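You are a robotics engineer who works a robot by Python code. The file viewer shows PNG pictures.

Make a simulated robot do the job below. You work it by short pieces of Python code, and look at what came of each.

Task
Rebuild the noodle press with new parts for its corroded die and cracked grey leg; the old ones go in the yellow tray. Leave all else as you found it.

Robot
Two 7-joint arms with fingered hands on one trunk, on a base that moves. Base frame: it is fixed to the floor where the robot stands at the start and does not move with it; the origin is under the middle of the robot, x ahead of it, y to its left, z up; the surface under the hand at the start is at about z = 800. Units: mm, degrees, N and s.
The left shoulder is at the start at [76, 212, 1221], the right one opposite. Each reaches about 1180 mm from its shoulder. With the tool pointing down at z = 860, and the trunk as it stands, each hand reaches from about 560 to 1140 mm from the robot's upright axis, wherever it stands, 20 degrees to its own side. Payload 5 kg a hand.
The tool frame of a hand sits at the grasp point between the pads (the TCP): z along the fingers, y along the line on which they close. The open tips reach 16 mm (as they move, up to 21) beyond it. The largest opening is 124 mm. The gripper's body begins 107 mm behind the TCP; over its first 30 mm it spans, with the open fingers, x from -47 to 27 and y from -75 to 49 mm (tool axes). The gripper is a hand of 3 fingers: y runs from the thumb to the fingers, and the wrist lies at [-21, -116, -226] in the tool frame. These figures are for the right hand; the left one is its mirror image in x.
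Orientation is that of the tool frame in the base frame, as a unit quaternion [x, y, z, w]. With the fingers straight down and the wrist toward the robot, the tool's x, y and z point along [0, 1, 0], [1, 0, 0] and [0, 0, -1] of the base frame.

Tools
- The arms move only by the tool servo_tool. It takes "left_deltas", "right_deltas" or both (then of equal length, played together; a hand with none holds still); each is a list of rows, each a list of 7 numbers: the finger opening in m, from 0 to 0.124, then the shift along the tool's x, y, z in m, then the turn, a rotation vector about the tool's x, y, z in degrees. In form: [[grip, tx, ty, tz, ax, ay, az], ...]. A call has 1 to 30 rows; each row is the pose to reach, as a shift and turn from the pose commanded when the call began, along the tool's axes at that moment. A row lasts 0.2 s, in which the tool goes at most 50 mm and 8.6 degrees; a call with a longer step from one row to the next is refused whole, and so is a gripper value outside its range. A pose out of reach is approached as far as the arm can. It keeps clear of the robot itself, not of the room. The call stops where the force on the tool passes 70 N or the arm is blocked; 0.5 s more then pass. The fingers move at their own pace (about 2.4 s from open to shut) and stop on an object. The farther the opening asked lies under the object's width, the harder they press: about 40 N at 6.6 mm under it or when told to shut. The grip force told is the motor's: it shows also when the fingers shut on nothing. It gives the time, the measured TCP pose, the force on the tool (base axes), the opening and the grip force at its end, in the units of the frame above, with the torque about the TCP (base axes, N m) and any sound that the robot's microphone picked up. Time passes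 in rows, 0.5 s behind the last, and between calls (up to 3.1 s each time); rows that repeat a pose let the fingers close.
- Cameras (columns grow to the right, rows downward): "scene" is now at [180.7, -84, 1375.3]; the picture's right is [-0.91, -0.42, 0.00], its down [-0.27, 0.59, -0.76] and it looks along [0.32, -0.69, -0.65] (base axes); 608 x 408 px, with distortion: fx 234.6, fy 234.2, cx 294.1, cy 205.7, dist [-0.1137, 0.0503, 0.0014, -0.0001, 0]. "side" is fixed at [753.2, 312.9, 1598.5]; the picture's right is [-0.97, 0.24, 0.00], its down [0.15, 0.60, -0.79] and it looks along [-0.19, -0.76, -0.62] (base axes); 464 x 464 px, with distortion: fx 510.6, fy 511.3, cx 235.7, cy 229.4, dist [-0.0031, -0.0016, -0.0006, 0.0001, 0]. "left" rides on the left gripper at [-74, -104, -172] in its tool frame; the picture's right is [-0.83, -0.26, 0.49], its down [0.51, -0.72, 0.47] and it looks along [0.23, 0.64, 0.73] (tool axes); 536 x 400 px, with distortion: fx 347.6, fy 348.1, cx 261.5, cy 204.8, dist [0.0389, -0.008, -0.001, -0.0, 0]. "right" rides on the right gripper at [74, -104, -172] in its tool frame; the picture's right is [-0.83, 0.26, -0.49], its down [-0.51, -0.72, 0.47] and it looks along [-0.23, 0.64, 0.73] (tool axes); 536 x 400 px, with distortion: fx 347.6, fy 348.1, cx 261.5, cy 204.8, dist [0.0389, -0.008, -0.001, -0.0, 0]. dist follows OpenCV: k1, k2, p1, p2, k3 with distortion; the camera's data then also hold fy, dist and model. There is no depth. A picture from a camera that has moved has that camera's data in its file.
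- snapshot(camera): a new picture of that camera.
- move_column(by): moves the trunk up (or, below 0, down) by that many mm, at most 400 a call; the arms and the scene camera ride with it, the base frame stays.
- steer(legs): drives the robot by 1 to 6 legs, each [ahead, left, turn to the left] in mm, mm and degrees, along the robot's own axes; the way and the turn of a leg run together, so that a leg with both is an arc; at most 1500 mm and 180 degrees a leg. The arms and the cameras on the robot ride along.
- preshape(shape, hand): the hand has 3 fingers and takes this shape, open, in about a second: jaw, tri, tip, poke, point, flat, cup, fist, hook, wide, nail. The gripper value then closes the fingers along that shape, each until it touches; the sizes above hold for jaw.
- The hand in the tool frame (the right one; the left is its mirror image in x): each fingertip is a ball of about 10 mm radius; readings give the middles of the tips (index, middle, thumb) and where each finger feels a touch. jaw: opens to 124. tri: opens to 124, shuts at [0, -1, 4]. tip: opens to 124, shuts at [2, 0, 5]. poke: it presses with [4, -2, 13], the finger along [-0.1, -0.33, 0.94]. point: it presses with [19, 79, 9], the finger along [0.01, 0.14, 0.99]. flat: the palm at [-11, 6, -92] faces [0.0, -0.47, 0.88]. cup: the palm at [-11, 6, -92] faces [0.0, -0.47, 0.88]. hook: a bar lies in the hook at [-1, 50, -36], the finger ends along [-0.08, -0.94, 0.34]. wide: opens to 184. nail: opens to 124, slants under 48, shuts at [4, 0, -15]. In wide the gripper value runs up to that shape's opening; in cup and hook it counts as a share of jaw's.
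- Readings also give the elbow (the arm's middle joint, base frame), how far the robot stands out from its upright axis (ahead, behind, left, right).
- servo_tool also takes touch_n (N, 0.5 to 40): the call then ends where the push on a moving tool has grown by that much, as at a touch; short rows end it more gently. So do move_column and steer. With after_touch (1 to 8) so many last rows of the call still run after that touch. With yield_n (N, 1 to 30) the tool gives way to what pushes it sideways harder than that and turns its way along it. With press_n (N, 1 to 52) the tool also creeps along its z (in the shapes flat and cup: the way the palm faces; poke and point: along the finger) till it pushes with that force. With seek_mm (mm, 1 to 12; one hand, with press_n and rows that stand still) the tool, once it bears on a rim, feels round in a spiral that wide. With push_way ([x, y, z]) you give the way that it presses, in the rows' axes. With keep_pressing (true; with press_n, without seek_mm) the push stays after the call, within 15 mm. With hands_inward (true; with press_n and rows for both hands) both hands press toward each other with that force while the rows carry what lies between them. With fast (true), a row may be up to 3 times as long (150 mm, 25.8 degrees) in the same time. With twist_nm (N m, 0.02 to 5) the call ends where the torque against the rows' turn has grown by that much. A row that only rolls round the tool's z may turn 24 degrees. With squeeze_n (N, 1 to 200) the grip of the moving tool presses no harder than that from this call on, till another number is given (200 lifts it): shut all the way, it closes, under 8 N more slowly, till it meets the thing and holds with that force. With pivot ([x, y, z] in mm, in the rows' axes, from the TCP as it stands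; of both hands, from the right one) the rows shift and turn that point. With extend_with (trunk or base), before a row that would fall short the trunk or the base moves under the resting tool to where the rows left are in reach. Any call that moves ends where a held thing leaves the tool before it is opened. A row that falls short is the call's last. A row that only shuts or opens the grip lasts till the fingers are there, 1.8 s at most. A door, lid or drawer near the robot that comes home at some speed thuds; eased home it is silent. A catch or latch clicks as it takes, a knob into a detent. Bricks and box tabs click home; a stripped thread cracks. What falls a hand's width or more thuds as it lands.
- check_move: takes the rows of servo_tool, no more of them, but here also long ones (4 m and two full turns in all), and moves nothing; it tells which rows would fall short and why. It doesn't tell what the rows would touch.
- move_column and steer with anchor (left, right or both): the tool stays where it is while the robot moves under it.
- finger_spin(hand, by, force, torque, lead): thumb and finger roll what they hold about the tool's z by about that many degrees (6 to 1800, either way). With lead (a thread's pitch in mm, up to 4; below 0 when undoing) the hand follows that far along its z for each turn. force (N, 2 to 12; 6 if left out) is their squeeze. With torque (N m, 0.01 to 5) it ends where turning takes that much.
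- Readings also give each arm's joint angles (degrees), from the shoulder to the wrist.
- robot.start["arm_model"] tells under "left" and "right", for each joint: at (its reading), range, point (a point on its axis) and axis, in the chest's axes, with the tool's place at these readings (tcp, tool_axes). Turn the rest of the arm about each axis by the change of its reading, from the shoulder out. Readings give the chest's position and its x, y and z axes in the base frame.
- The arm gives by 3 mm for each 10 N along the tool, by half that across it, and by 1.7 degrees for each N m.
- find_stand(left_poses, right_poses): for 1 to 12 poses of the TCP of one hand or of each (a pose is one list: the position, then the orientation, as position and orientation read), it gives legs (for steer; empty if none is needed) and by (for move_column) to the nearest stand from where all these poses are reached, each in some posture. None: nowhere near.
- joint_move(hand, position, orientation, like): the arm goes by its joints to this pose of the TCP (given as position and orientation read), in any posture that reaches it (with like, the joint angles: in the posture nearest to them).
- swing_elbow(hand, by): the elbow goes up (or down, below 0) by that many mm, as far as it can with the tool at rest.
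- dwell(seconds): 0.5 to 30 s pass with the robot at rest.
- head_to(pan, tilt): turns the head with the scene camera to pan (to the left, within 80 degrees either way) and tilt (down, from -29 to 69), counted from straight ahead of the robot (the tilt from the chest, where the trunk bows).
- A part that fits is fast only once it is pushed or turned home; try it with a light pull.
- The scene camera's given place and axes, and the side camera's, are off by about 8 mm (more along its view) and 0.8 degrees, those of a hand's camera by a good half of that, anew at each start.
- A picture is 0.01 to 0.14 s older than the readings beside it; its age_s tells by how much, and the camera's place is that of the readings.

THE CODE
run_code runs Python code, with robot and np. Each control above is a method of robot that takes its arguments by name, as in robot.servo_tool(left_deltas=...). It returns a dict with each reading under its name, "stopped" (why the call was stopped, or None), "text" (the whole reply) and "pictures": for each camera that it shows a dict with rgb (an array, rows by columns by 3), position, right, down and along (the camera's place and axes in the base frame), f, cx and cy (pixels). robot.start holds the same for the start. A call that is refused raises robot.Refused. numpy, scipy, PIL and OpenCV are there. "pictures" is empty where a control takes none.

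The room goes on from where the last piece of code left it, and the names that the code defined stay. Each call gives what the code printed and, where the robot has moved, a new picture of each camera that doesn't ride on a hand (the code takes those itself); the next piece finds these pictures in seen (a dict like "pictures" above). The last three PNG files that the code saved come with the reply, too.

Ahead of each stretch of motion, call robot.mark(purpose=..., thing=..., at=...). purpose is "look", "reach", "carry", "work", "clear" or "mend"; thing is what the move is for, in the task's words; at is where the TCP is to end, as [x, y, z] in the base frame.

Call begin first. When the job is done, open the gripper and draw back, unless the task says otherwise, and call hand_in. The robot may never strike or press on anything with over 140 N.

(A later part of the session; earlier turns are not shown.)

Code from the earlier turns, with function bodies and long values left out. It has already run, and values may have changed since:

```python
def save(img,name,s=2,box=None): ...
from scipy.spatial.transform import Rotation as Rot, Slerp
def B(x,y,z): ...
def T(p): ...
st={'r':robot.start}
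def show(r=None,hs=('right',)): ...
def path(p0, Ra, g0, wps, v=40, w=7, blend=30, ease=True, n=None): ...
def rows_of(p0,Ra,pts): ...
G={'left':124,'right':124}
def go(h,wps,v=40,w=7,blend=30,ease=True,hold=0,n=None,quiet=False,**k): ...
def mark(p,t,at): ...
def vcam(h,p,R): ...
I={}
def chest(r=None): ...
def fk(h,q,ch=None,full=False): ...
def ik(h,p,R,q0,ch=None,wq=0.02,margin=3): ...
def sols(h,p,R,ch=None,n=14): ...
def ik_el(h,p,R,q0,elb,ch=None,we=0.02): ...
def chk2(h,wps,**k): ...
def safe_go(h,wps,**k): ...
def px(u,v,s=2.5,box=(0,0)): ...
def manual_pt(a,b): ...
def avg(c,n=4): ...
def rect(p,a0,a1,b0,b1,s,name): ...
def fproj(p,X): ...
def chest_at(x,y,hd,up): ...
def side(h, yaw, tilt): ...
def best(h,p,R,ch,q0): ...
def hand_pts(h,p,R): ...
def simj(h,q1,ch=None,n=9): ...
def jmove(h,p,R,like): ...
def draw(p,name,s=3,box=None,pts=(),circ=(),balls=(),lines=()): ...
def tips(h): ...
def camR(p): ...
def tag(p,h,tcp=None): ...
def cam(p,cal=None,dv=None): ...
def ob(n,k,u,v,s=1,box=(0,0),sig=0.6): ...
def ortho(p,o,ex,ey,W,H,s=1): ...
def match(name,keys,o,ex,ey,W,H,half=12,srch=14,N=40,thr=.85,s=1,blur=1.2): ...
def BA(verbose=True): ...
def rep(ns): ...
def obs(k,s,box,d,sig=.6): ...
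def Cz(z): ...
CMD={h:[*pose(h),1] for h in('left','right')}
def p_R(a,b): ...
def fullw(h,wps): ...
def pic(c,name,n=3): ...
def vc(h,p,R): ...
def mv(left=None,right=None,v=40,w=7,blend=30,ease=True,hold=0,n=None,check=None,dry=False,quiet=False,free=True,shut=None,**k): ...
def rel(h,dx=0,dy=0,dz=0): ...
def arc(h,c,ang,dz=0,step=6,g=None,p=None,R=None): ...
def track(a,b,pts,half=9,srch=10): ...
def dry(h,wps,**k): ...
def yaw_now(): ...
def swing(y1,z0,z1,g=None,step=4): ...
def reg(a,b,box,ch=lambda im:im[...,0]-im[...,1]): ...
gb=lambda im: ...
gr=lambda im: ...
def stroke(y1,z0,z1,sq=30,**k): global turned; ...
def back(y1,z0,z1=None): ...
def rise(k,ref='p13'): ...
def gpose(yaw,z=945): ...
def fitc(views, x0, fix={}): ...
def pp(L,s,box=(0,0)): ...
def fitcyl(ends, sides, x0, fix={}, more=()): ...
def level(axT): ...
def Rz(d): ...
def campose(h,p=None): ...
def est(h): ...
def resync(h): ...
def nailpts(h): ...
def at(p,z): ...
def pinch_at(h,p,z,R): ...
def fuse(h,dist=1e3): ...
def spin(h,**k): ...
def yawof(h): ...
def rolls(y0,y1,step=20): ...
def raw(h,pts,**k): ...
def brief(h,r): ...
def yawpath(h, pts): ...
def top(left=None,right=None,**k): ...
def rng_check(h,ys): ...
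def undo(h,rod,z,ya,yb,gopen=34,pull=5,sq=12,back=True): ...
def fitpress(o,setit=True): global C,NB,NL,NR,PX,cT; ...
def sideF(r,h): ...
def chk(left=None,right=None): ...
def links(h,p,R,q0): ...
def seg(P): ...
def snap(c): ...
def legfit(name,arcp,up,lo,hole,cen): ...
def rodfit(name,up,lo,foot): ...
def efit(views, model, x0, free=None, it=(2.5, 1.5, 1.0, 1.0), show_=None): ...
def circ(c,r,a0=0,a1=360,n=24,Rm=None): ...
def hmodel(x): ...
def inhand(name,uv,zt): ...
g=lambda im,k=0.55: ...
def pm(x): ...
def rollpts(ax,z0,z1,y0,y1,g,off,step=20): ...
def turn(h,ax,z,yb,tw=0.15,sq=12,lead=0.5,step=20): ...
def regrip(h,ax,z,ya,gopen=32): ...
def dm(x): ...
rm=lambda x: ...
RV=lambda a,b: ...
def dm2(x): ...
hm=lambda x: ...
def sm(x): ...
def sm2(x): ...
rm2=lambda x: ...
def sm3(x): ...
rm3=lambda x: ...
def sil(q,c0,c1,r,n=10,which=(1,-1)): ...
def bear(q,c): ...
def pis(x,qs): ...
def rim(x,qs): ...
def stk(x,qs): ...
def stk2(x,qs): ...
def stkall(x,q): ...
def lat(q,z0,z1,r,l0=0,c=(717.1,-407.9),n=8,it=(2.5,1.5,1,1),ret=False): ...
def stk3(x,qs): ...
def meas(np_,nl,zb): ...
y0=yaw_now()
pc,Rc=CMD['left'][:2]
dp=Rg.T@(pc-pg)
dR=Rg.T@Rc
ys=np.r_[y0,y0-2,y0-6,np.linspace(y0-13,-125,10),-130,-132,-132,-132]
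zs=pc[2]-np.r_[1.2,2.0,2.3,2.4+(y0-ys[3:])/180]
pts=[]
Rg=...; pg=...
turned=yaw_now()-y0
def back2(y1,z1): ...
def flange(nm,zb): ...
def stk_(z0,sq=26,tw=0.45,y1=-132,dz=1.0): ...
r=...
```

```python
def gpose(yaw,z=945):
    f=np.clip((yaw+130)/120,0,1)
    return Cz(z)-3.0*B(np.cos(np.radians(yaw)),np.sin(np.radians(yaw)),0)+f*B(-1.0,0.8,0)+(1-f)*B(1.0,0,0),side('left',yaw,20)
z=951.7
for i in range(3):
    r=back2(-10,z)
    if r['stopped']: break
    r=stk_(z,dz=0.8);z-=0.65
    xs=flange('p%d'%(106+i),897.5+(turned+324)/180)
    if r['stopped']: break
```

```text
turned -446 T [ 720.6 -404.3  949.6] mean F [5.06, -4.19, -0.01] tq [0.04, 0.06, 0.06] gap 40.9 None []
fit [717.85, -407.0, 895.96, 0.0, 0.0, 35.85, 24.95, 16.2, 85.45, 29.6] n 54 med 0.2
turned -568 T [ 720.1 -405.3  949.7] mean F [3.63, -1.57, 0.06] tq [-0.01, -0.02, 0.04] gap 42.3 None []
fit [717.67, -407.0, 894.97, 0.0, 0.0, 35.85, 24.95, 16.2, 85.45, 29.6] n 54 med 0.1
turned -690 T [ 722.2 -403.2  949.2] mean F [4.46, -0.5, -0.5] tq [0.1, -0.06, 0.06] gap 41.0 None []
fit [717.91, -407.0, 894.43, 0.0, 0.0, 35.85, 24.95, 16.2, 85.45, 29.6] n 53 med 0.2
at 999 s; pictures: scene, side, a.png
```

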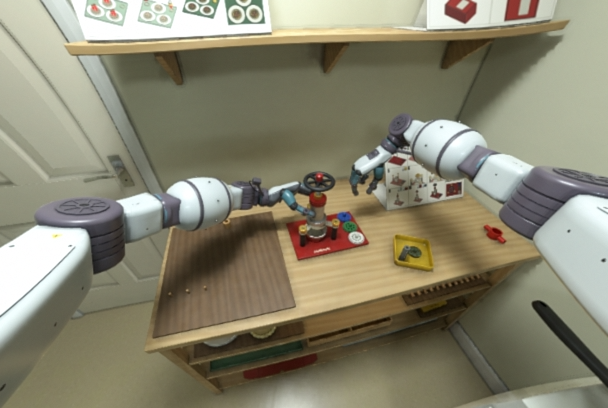

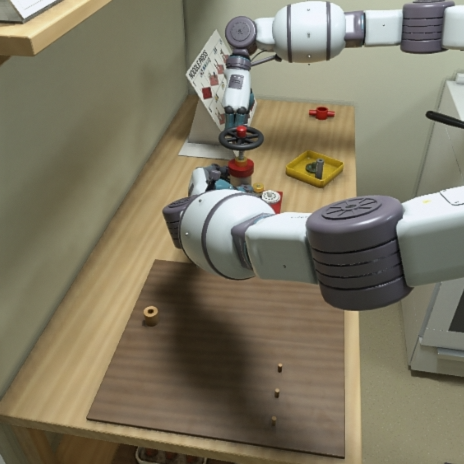

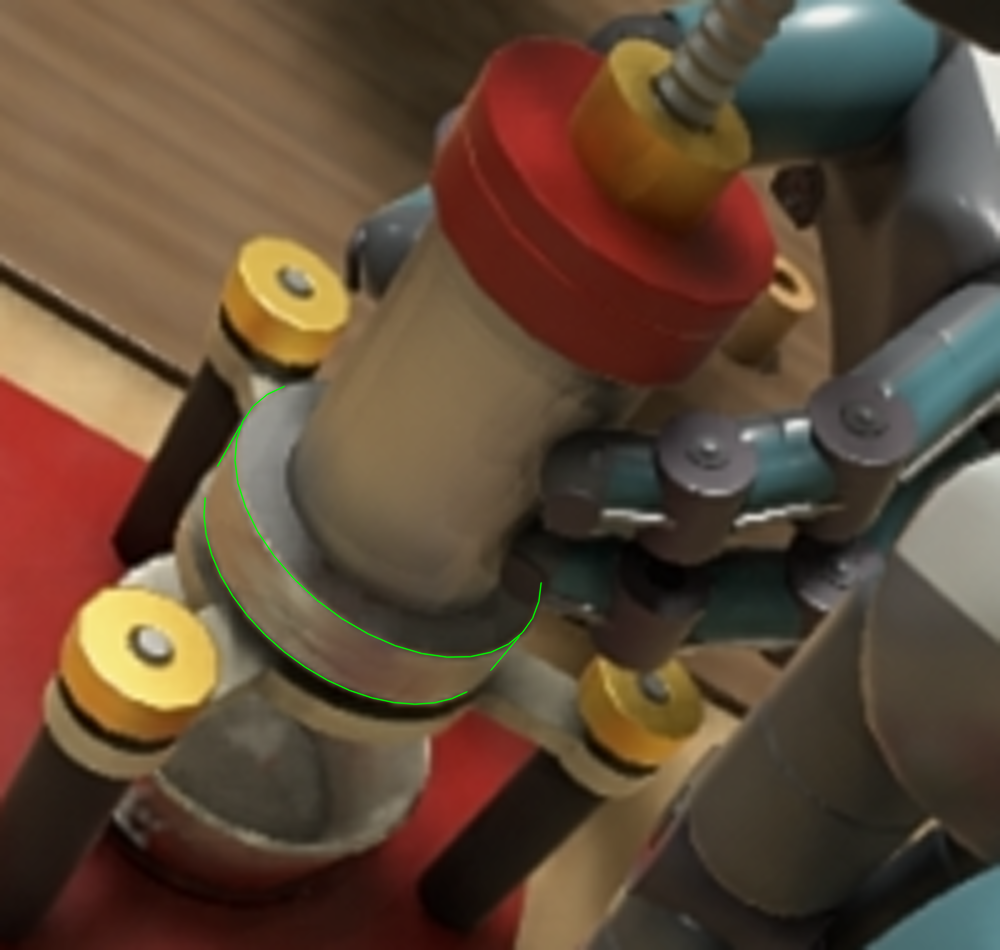

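```python
for i in range(3):
    r=back2(-10,z)
    if r['stopped']: break
    r=stk_(z,dz=0.8,sq=30);z-=0.65
    xs=flange('p%d'%(109+i),894.5+(turned+690)/180)
    if r['stopped'] or abs(r['left_wrist_torque'][2])>0.2: break
print(r['text'][-600:] if r['stopped'] else '')
```

```text
turned -812 T [ 722.5 -402.4  948.8] mean F [5.6, -1.55, 0.02] tq [0.04, -0.07, 0.07] gap 40.5 None []
fit [716.83, -407.0, 894.52, 0.0, 0.0, 35.85, 24.95, 16.2, 85.45, 29.6] n 53 med 0.19
turned -934 T [ 722.4 -404.1  947.6] mean F [5.87, -3.12, 0.0] tq [0.02, -0.07, 0.06] gap 39.3 None []
fit [717.17, -407.0, 894.04, 0.0, 0.0, 35.85, 24.95, 16.2, 85.45, 29.6] n 51 med 0.19
turned -1056 T [ 722.8 -403.4  947.9] mean F [6.35, -3.77, -0.04] tq [0.13, -0.1, 0.07] gap 38.1 None []
fit [717.58, -407.0, 892.79, 0.0, 0.0, 35.85, 24.95, 16.2, 85.45, 29.6] n 53 med 0.2
at 1032 s; pictures: scene, side, a.png
```

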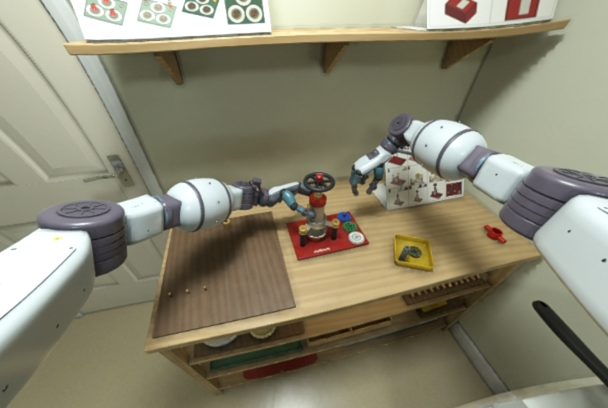

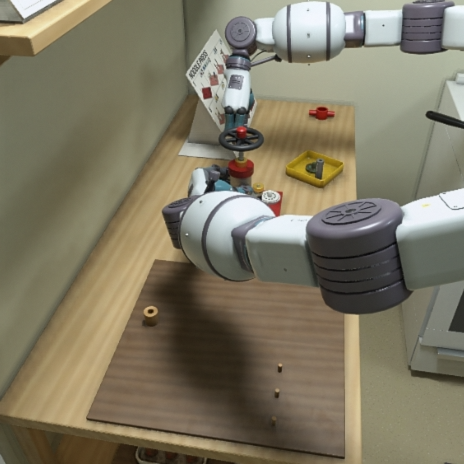

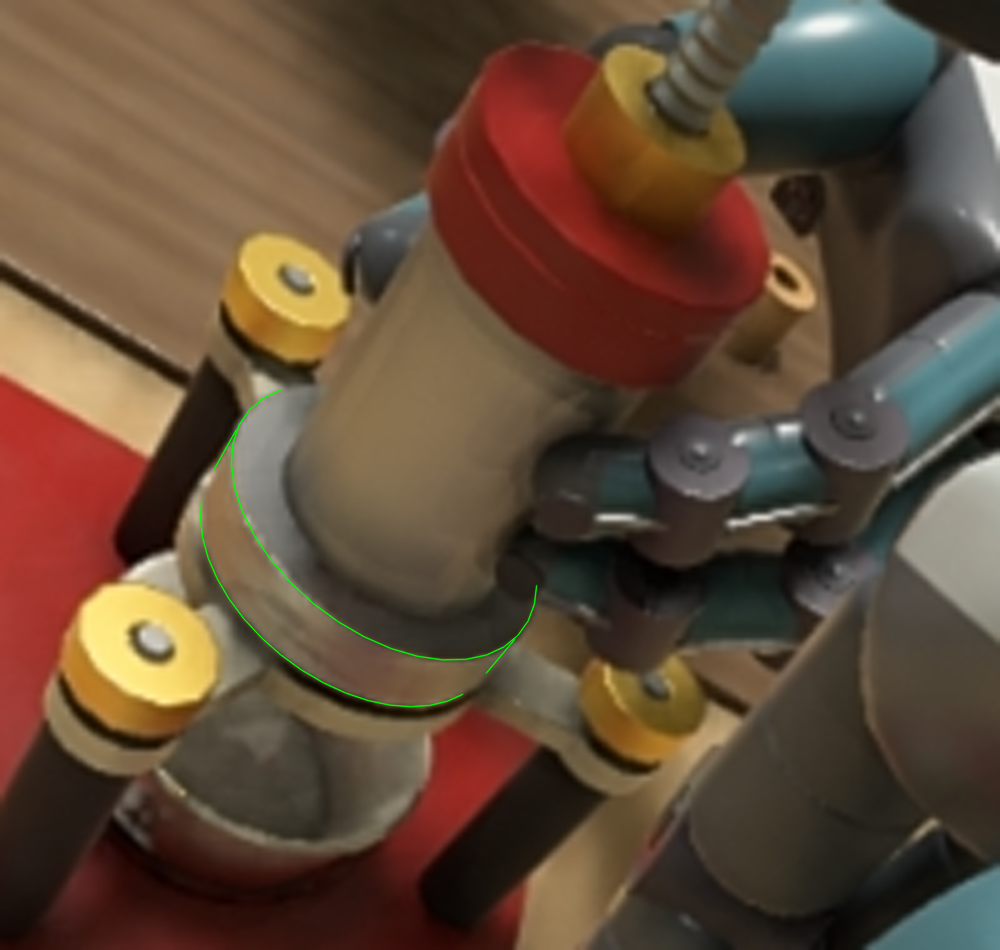

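```python
def slow(z0,sq=30,tw=0.4,y1=-132,dz=0.6):
    global turned
    y0=yaw_now();wp=swing(y1,z0,z0-dz,0);p0,Ra=CMD['left'][:2]
    first=rows_of(p0,Ra,[(*gpose(y0,z0),60)]);first+=[[0.0]+first[0][1:]]
    rows=first+rows_of(p0,Ra,path(*gpose(y0,z0),0,wp,w=8.2,blend=0,n=26));rows+=[rows[-1]]*2
    mark('work','barrel of the noodle press',wp[-1][0])
    r=robot.servo_tool(left_deltas=[[float(x) for x in q] for q in rows],squeeze_n=sq,twist_nm=tw);st['r']=r;G['left']=0
    if r['stopped'] or 'out of reach' in r['text']: resync('left')
    else: CMD['left'][0],CMD['left'][1]=wp[-1][0],wp[-1][1]
    turned+=yaw_now()-y0;show(r,('left',));print('turned',turned,'yaw',yaw_now());return r
r=back2(-10,z)
r=slow(z);z-=0.6
xs=flange('p112',892.5)
```

```text
STOPPED: stopped in row 25 (left hand): the torque grew by the amount asked; the commanded pose is now the measured one
left T [ 722.  -402.1  946.9] ypr [-22.2  -0.3 -70.3] F_T [1.  1.  0.1] tq [0.08, 0.07, 0.58] gap 38.0 gf 29.6 q [85.5, 29.1, -98.3, 76.7, 7.1, 14.6, 142.0] elbT [ 461.4  178.  1173.4]
time_s: 1045.1 | left_touch: [[-12.7, 21.6, 5.0], [12.6, 22.8, 4.5], [-1.4, -27.1, 3.3]] | left joints allow a turn about the tool's z of: [80.0, -40.0] | stopped in row 25 (left hand): the torque grew by the amount asked; the commanded pose is now the measured one
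turned -1158.4011109947323 yaw -112.17390277051817
fit [717.63, -407.0, 891.55, 0.0, 0.0, 35.85, 24.95, 16.2, 85.45, 29.6] n 52 med 0.2
at 1045 s; pictures: scene, side, a.png
```

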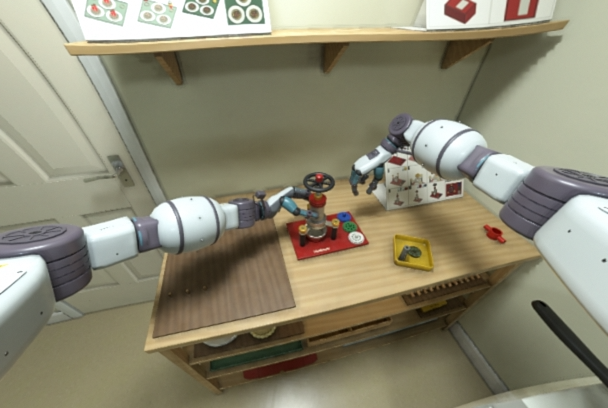

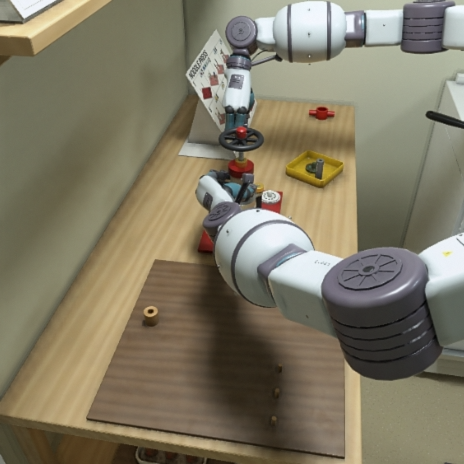

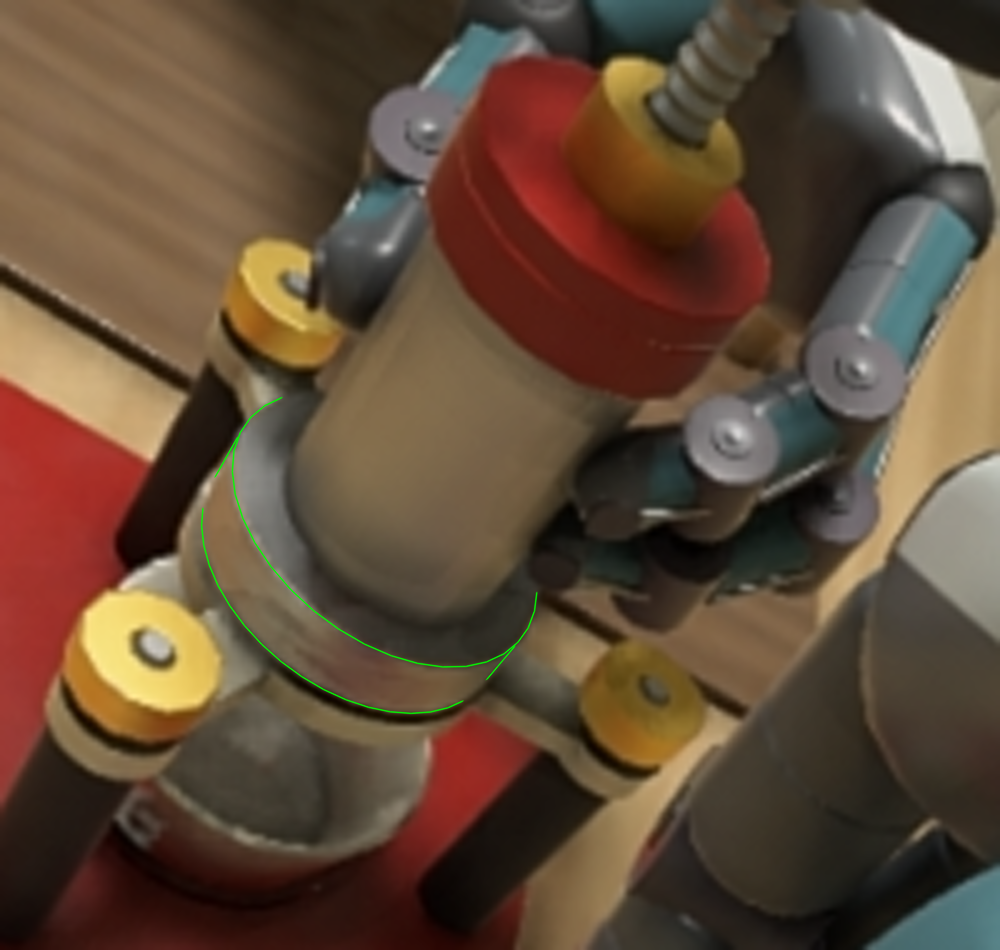

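```python
p0,R0=CMD['left'][:2]
mark('work','barrel of the noodle press',p0+[0,0,3])
pts=[(p0+[0,0,d],R0,0) for d in (0.8,1.6,2.4,3.2,4.0,4.6,4.6,4.6)]
r=raw('left',pts,touch_n=12);show(r,('left',))
xs=flange('p113',891.8)
```

```text
left T [ 721.7 -403.1  947.9] ypr [23.8 -0.1  0.5] F_T [ -2.3   1.  -10.6] tq [0.2, 0.14, 0.61] gap 38.0 gf 29.7 q [86.1, 29.1, -98.8, 77.1, 7.1, 14.2, 142.5] elbT [ 464.6  177.3 1177.1]
time_s: 1046.8 | left_mean force: [-1.95, 1.97, -10.15] | left_touch: [[-12.2, 22.6, 5.3], [12.2, 21.7, 3.7], [-1.1, -26.9, 3.3]] | right_mean force: [-0.29, -0.28, 0.34] | left joints allow a turn about the tool's z of: [80.0, -40.0]
fit [718.05, -407.0, 892.03, 0.0, 0.0, 35.85, 24.95, 16.2, 85.45, 29.6] n 52 med 0.18
at 1047 s; pictures: scene, side, a.png
```

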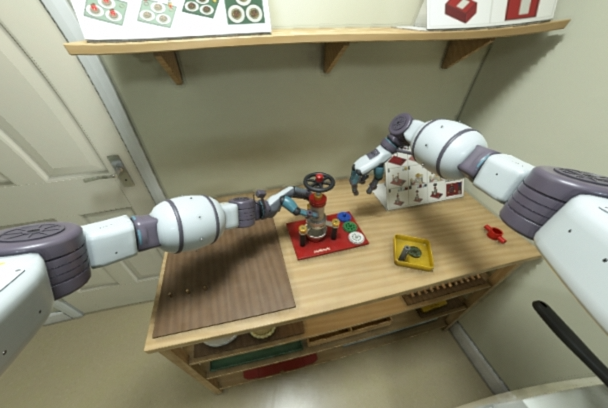

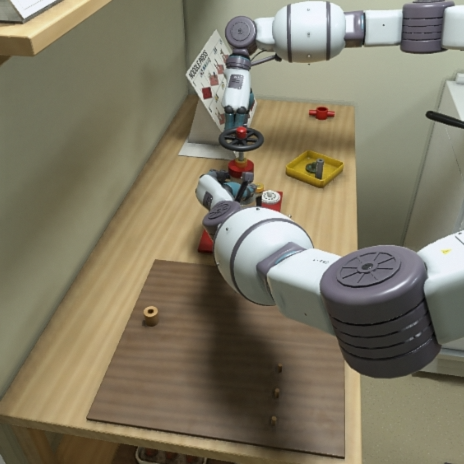

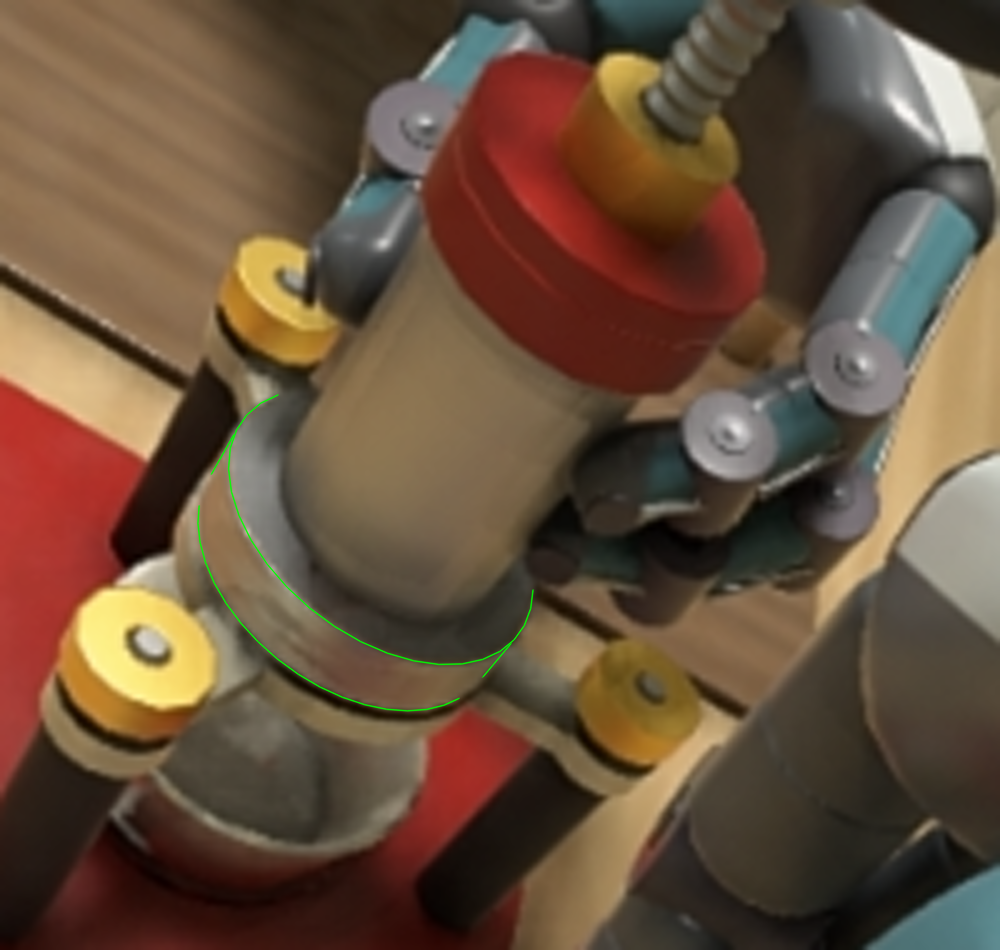

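```python
p0,R0=CMD['left'][:2]
pa=p0+[0,0,-3.5]
pb=pa-R0[:,2]*75
pe_=B(700,-250,1025);Re_=side('left',-80,20)
pr,Rr=CMD['right'][:2];pre=B(705,-640,1045)
L=rows_of(p0,R0,[(pa,R0,0)]);L+=[[0.075]+L[0][1:]]
pl=path(pa,R0,75,[(pb,R0,90),(pe_,Re_,100)],v=22,w=6,blend=25)
L+=rows_of(p0,R0,pl)
Rw=[[0.030,0,0,0,0,0,0]]*2+rows_of(pr,Rr,path(pr,Rr,30,[(pre,Rr,90)],n=len(pl)))
L=[[float(x) for x in q] for q in L];Rw=[[float(x) for x in q] for q in Rw]
t=robot.check_move(left_deltas=L,right_deltas=Rw)['text'];print(len(L),len(Rw),t[:1200])
if 'fall short' not in t:
    mark('clear','noodle press',pe_)
    r=robot.servo_tool(left_deltas=L,right_deltas=Rw);st['r']=r;G['left']=100;G['right']=90
    resync('left');resync('right');show(r,('left','right'))
    pic('right','p114',5);pic('left','l85',5);pic('side','d14',8);pic('scene','s5',8)
    save(g(I['p114']['rgb'],0.8),'a.png',2);save(g(I['l85']['rgb'],0.8),'b.png',2)
    a=robot.start['pictures']['side']['rgb'];b=I['d14']['rgb']
    save(np.hstack([a[90:270,180:350],b[90:270,180:350].astype(a.dtype)]),'c.png',4)
```

```text
13 13 every row is in reach
left fingertips at the last pose, as now bent (base frame): [[566.0, -528.0, 1035.0], [568.0, -520.0, 1012.0], [507.0, -508.0, 1023.0]]
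right fingertips at the last pose, as now bent (base frame): [[395.0, -848.0, 1039.0], [394.0, -882.0, 1101.0], [373.0, -893.0, 1041.0]]
left T [ 701.3 -249.8 1024. ] ypr [54.7  0.4  0.1] F_T [-0.1  0.2  0.1] tq [0.03, -0.01, 0.01] gap 99.5 gf 0.1 q [67.8, 49.8, -73.5, 110.5, 0.7, -25.6, 143.7] elbT [ 347.4  336.2 1134.3]
right T [ 705.3 -640.7 1042.8] ypr [103.9  42.9  62.8] F_T [ 0.1 -0.2 -0.3] tq [0.0, 0.0, -0.01] gap 86.4 gf 0.2 q [94.8, 47.4, -76.8, 60.7, 117.7, -84.4, -82.0] elbT [ 273.8 -756.2 1272. ]
time_s: 1051.1 | left joints allow a turn about the tool's z of: [360.0, -170.0] | right joints allow a turn about the tool's z of: [240.0, -90.0]
at 1051 s; pictures: scene, side, a.png, b.png, c.png
```

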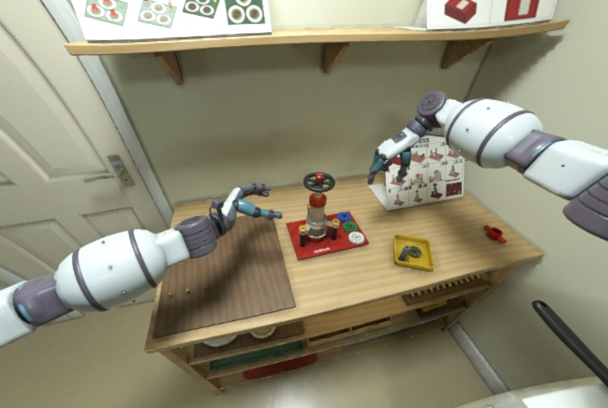

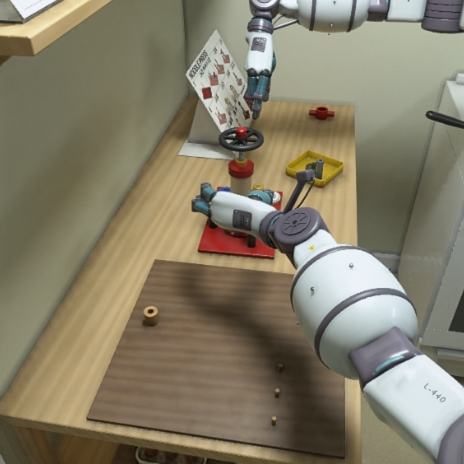

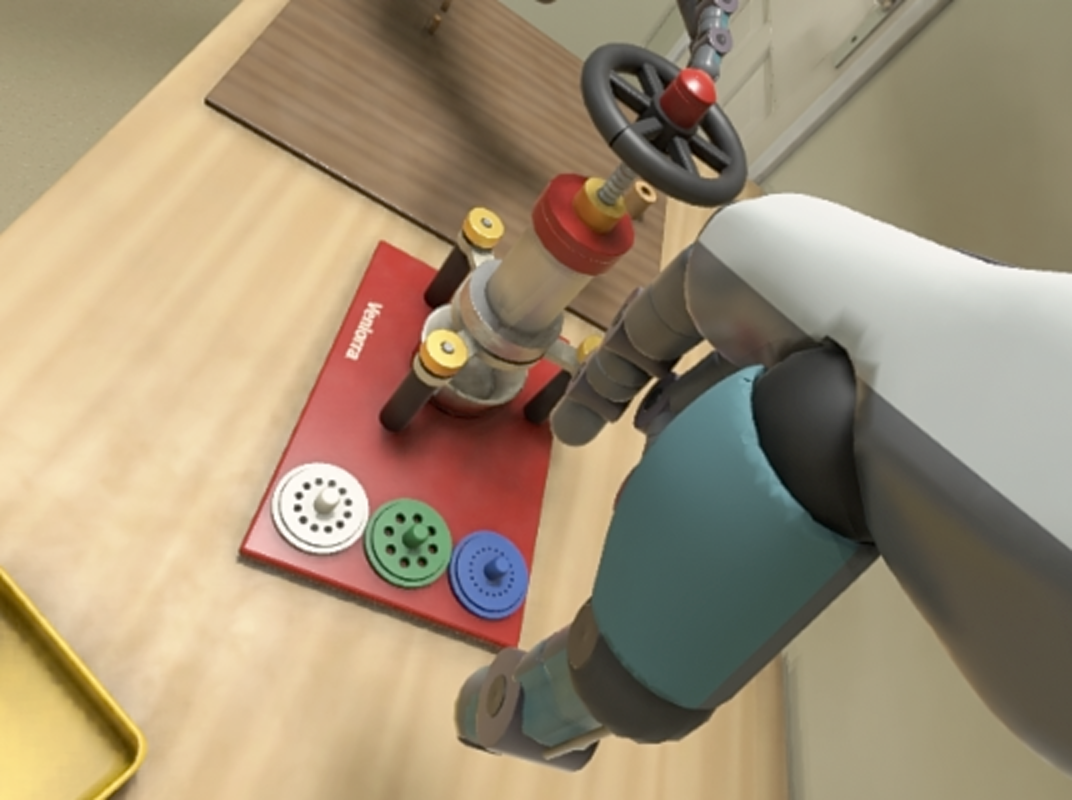

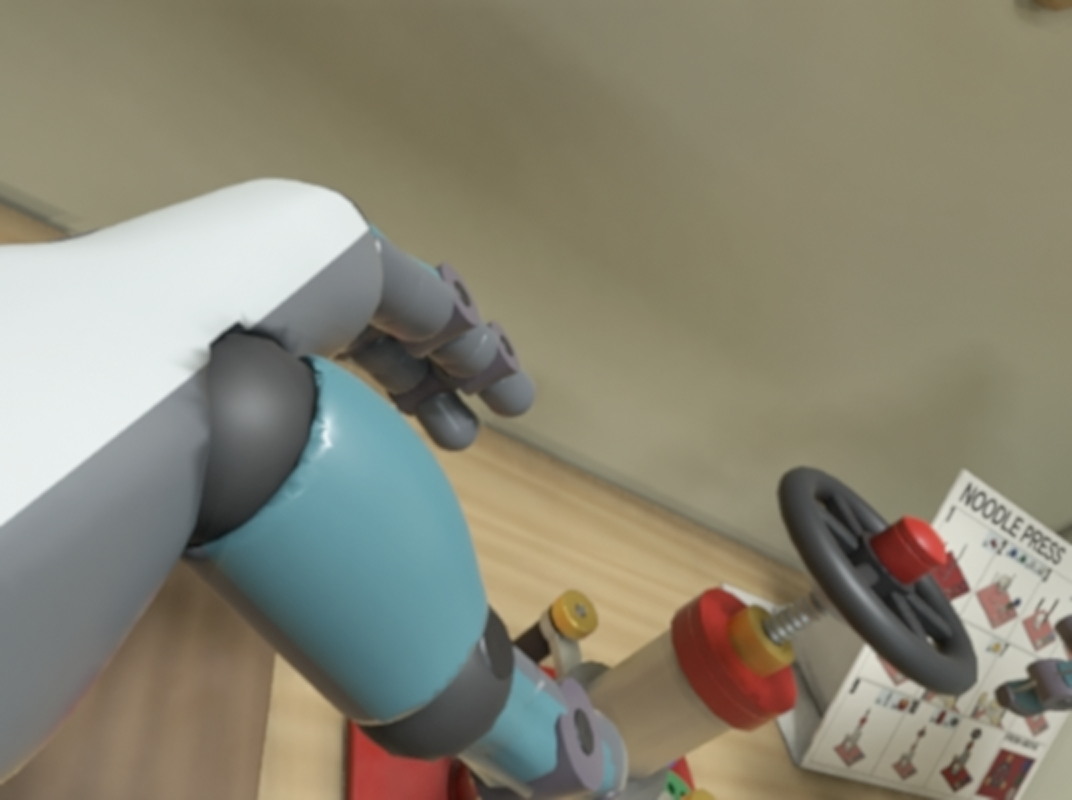

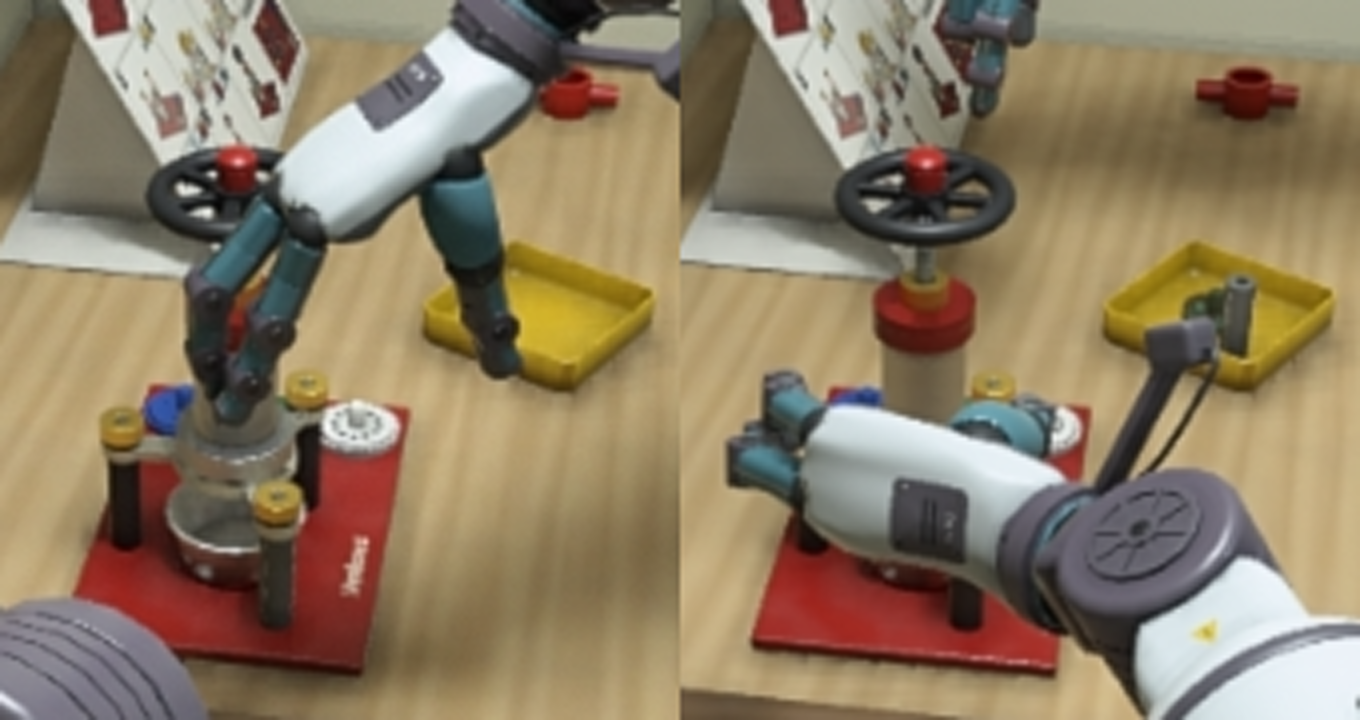

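```python
a=robot.start['pictures']['side']['rgb'];b=I['d14']['rgb'].astype(a.dtype)
save(np.hstack([a,b]),'a.png',2)
save(I['s5']['rgb'],'b.png',4,(230,130,530,290))
save(g(I['p114']['rgb'],0.8),'c.png',6,(180,90,320,230))
```

```text
at 1051 s; pictures: a.png, b.png, c.png
```

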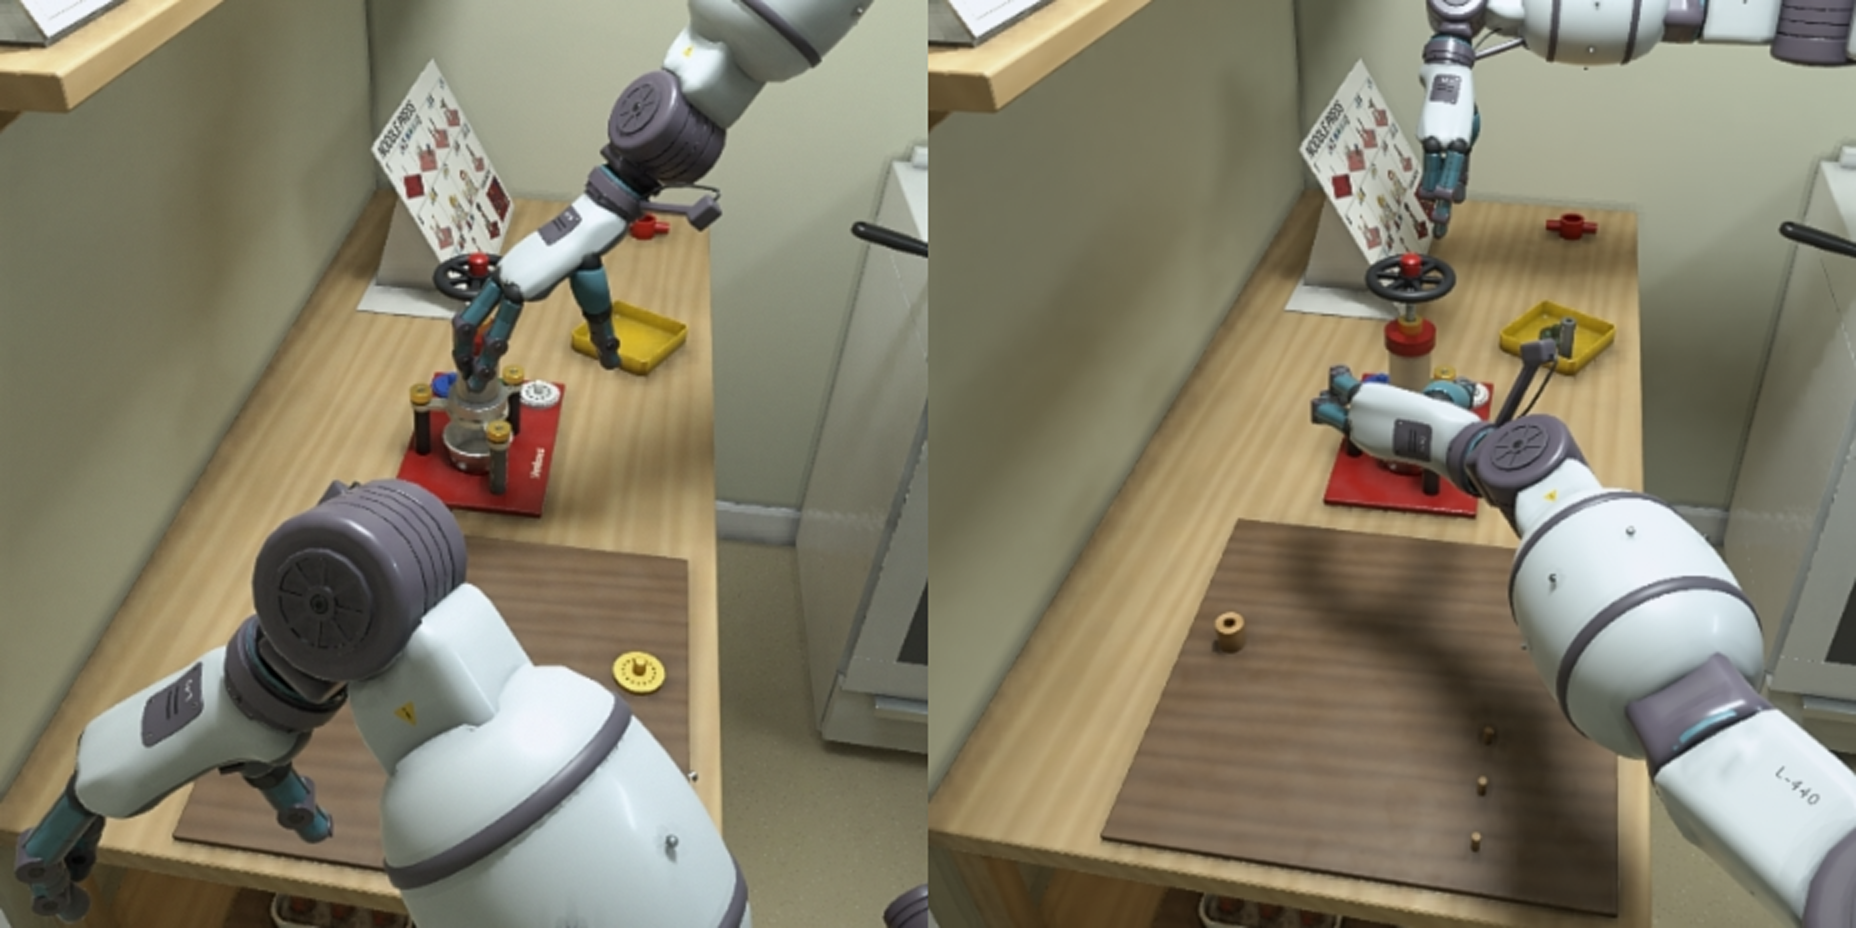

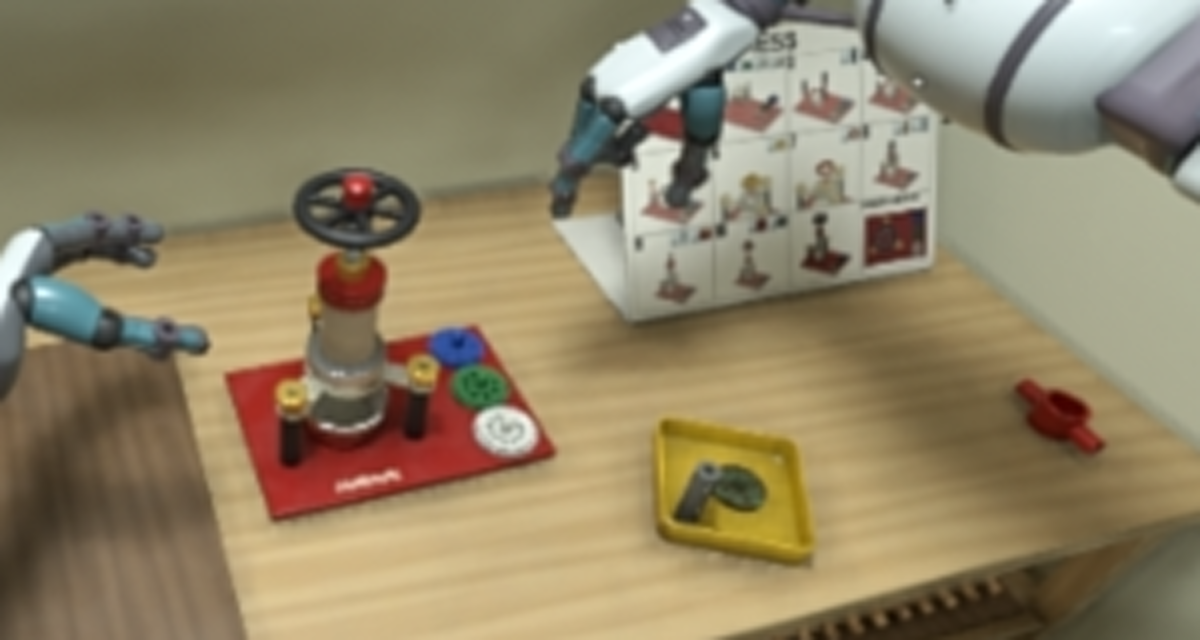

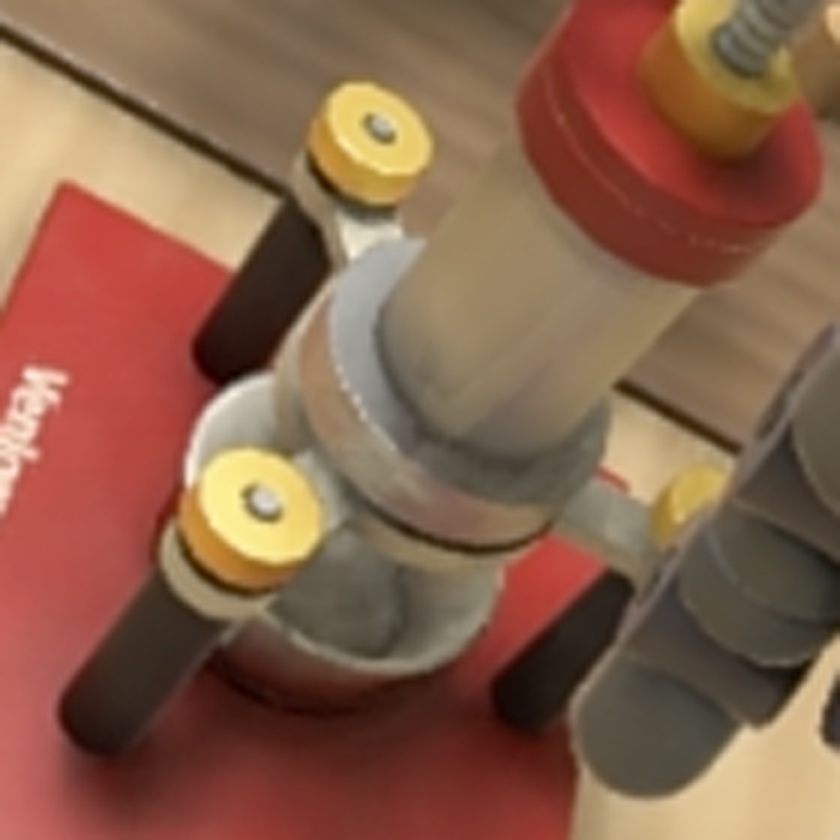

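Request:
hand_in()

```text
Handed in.
```

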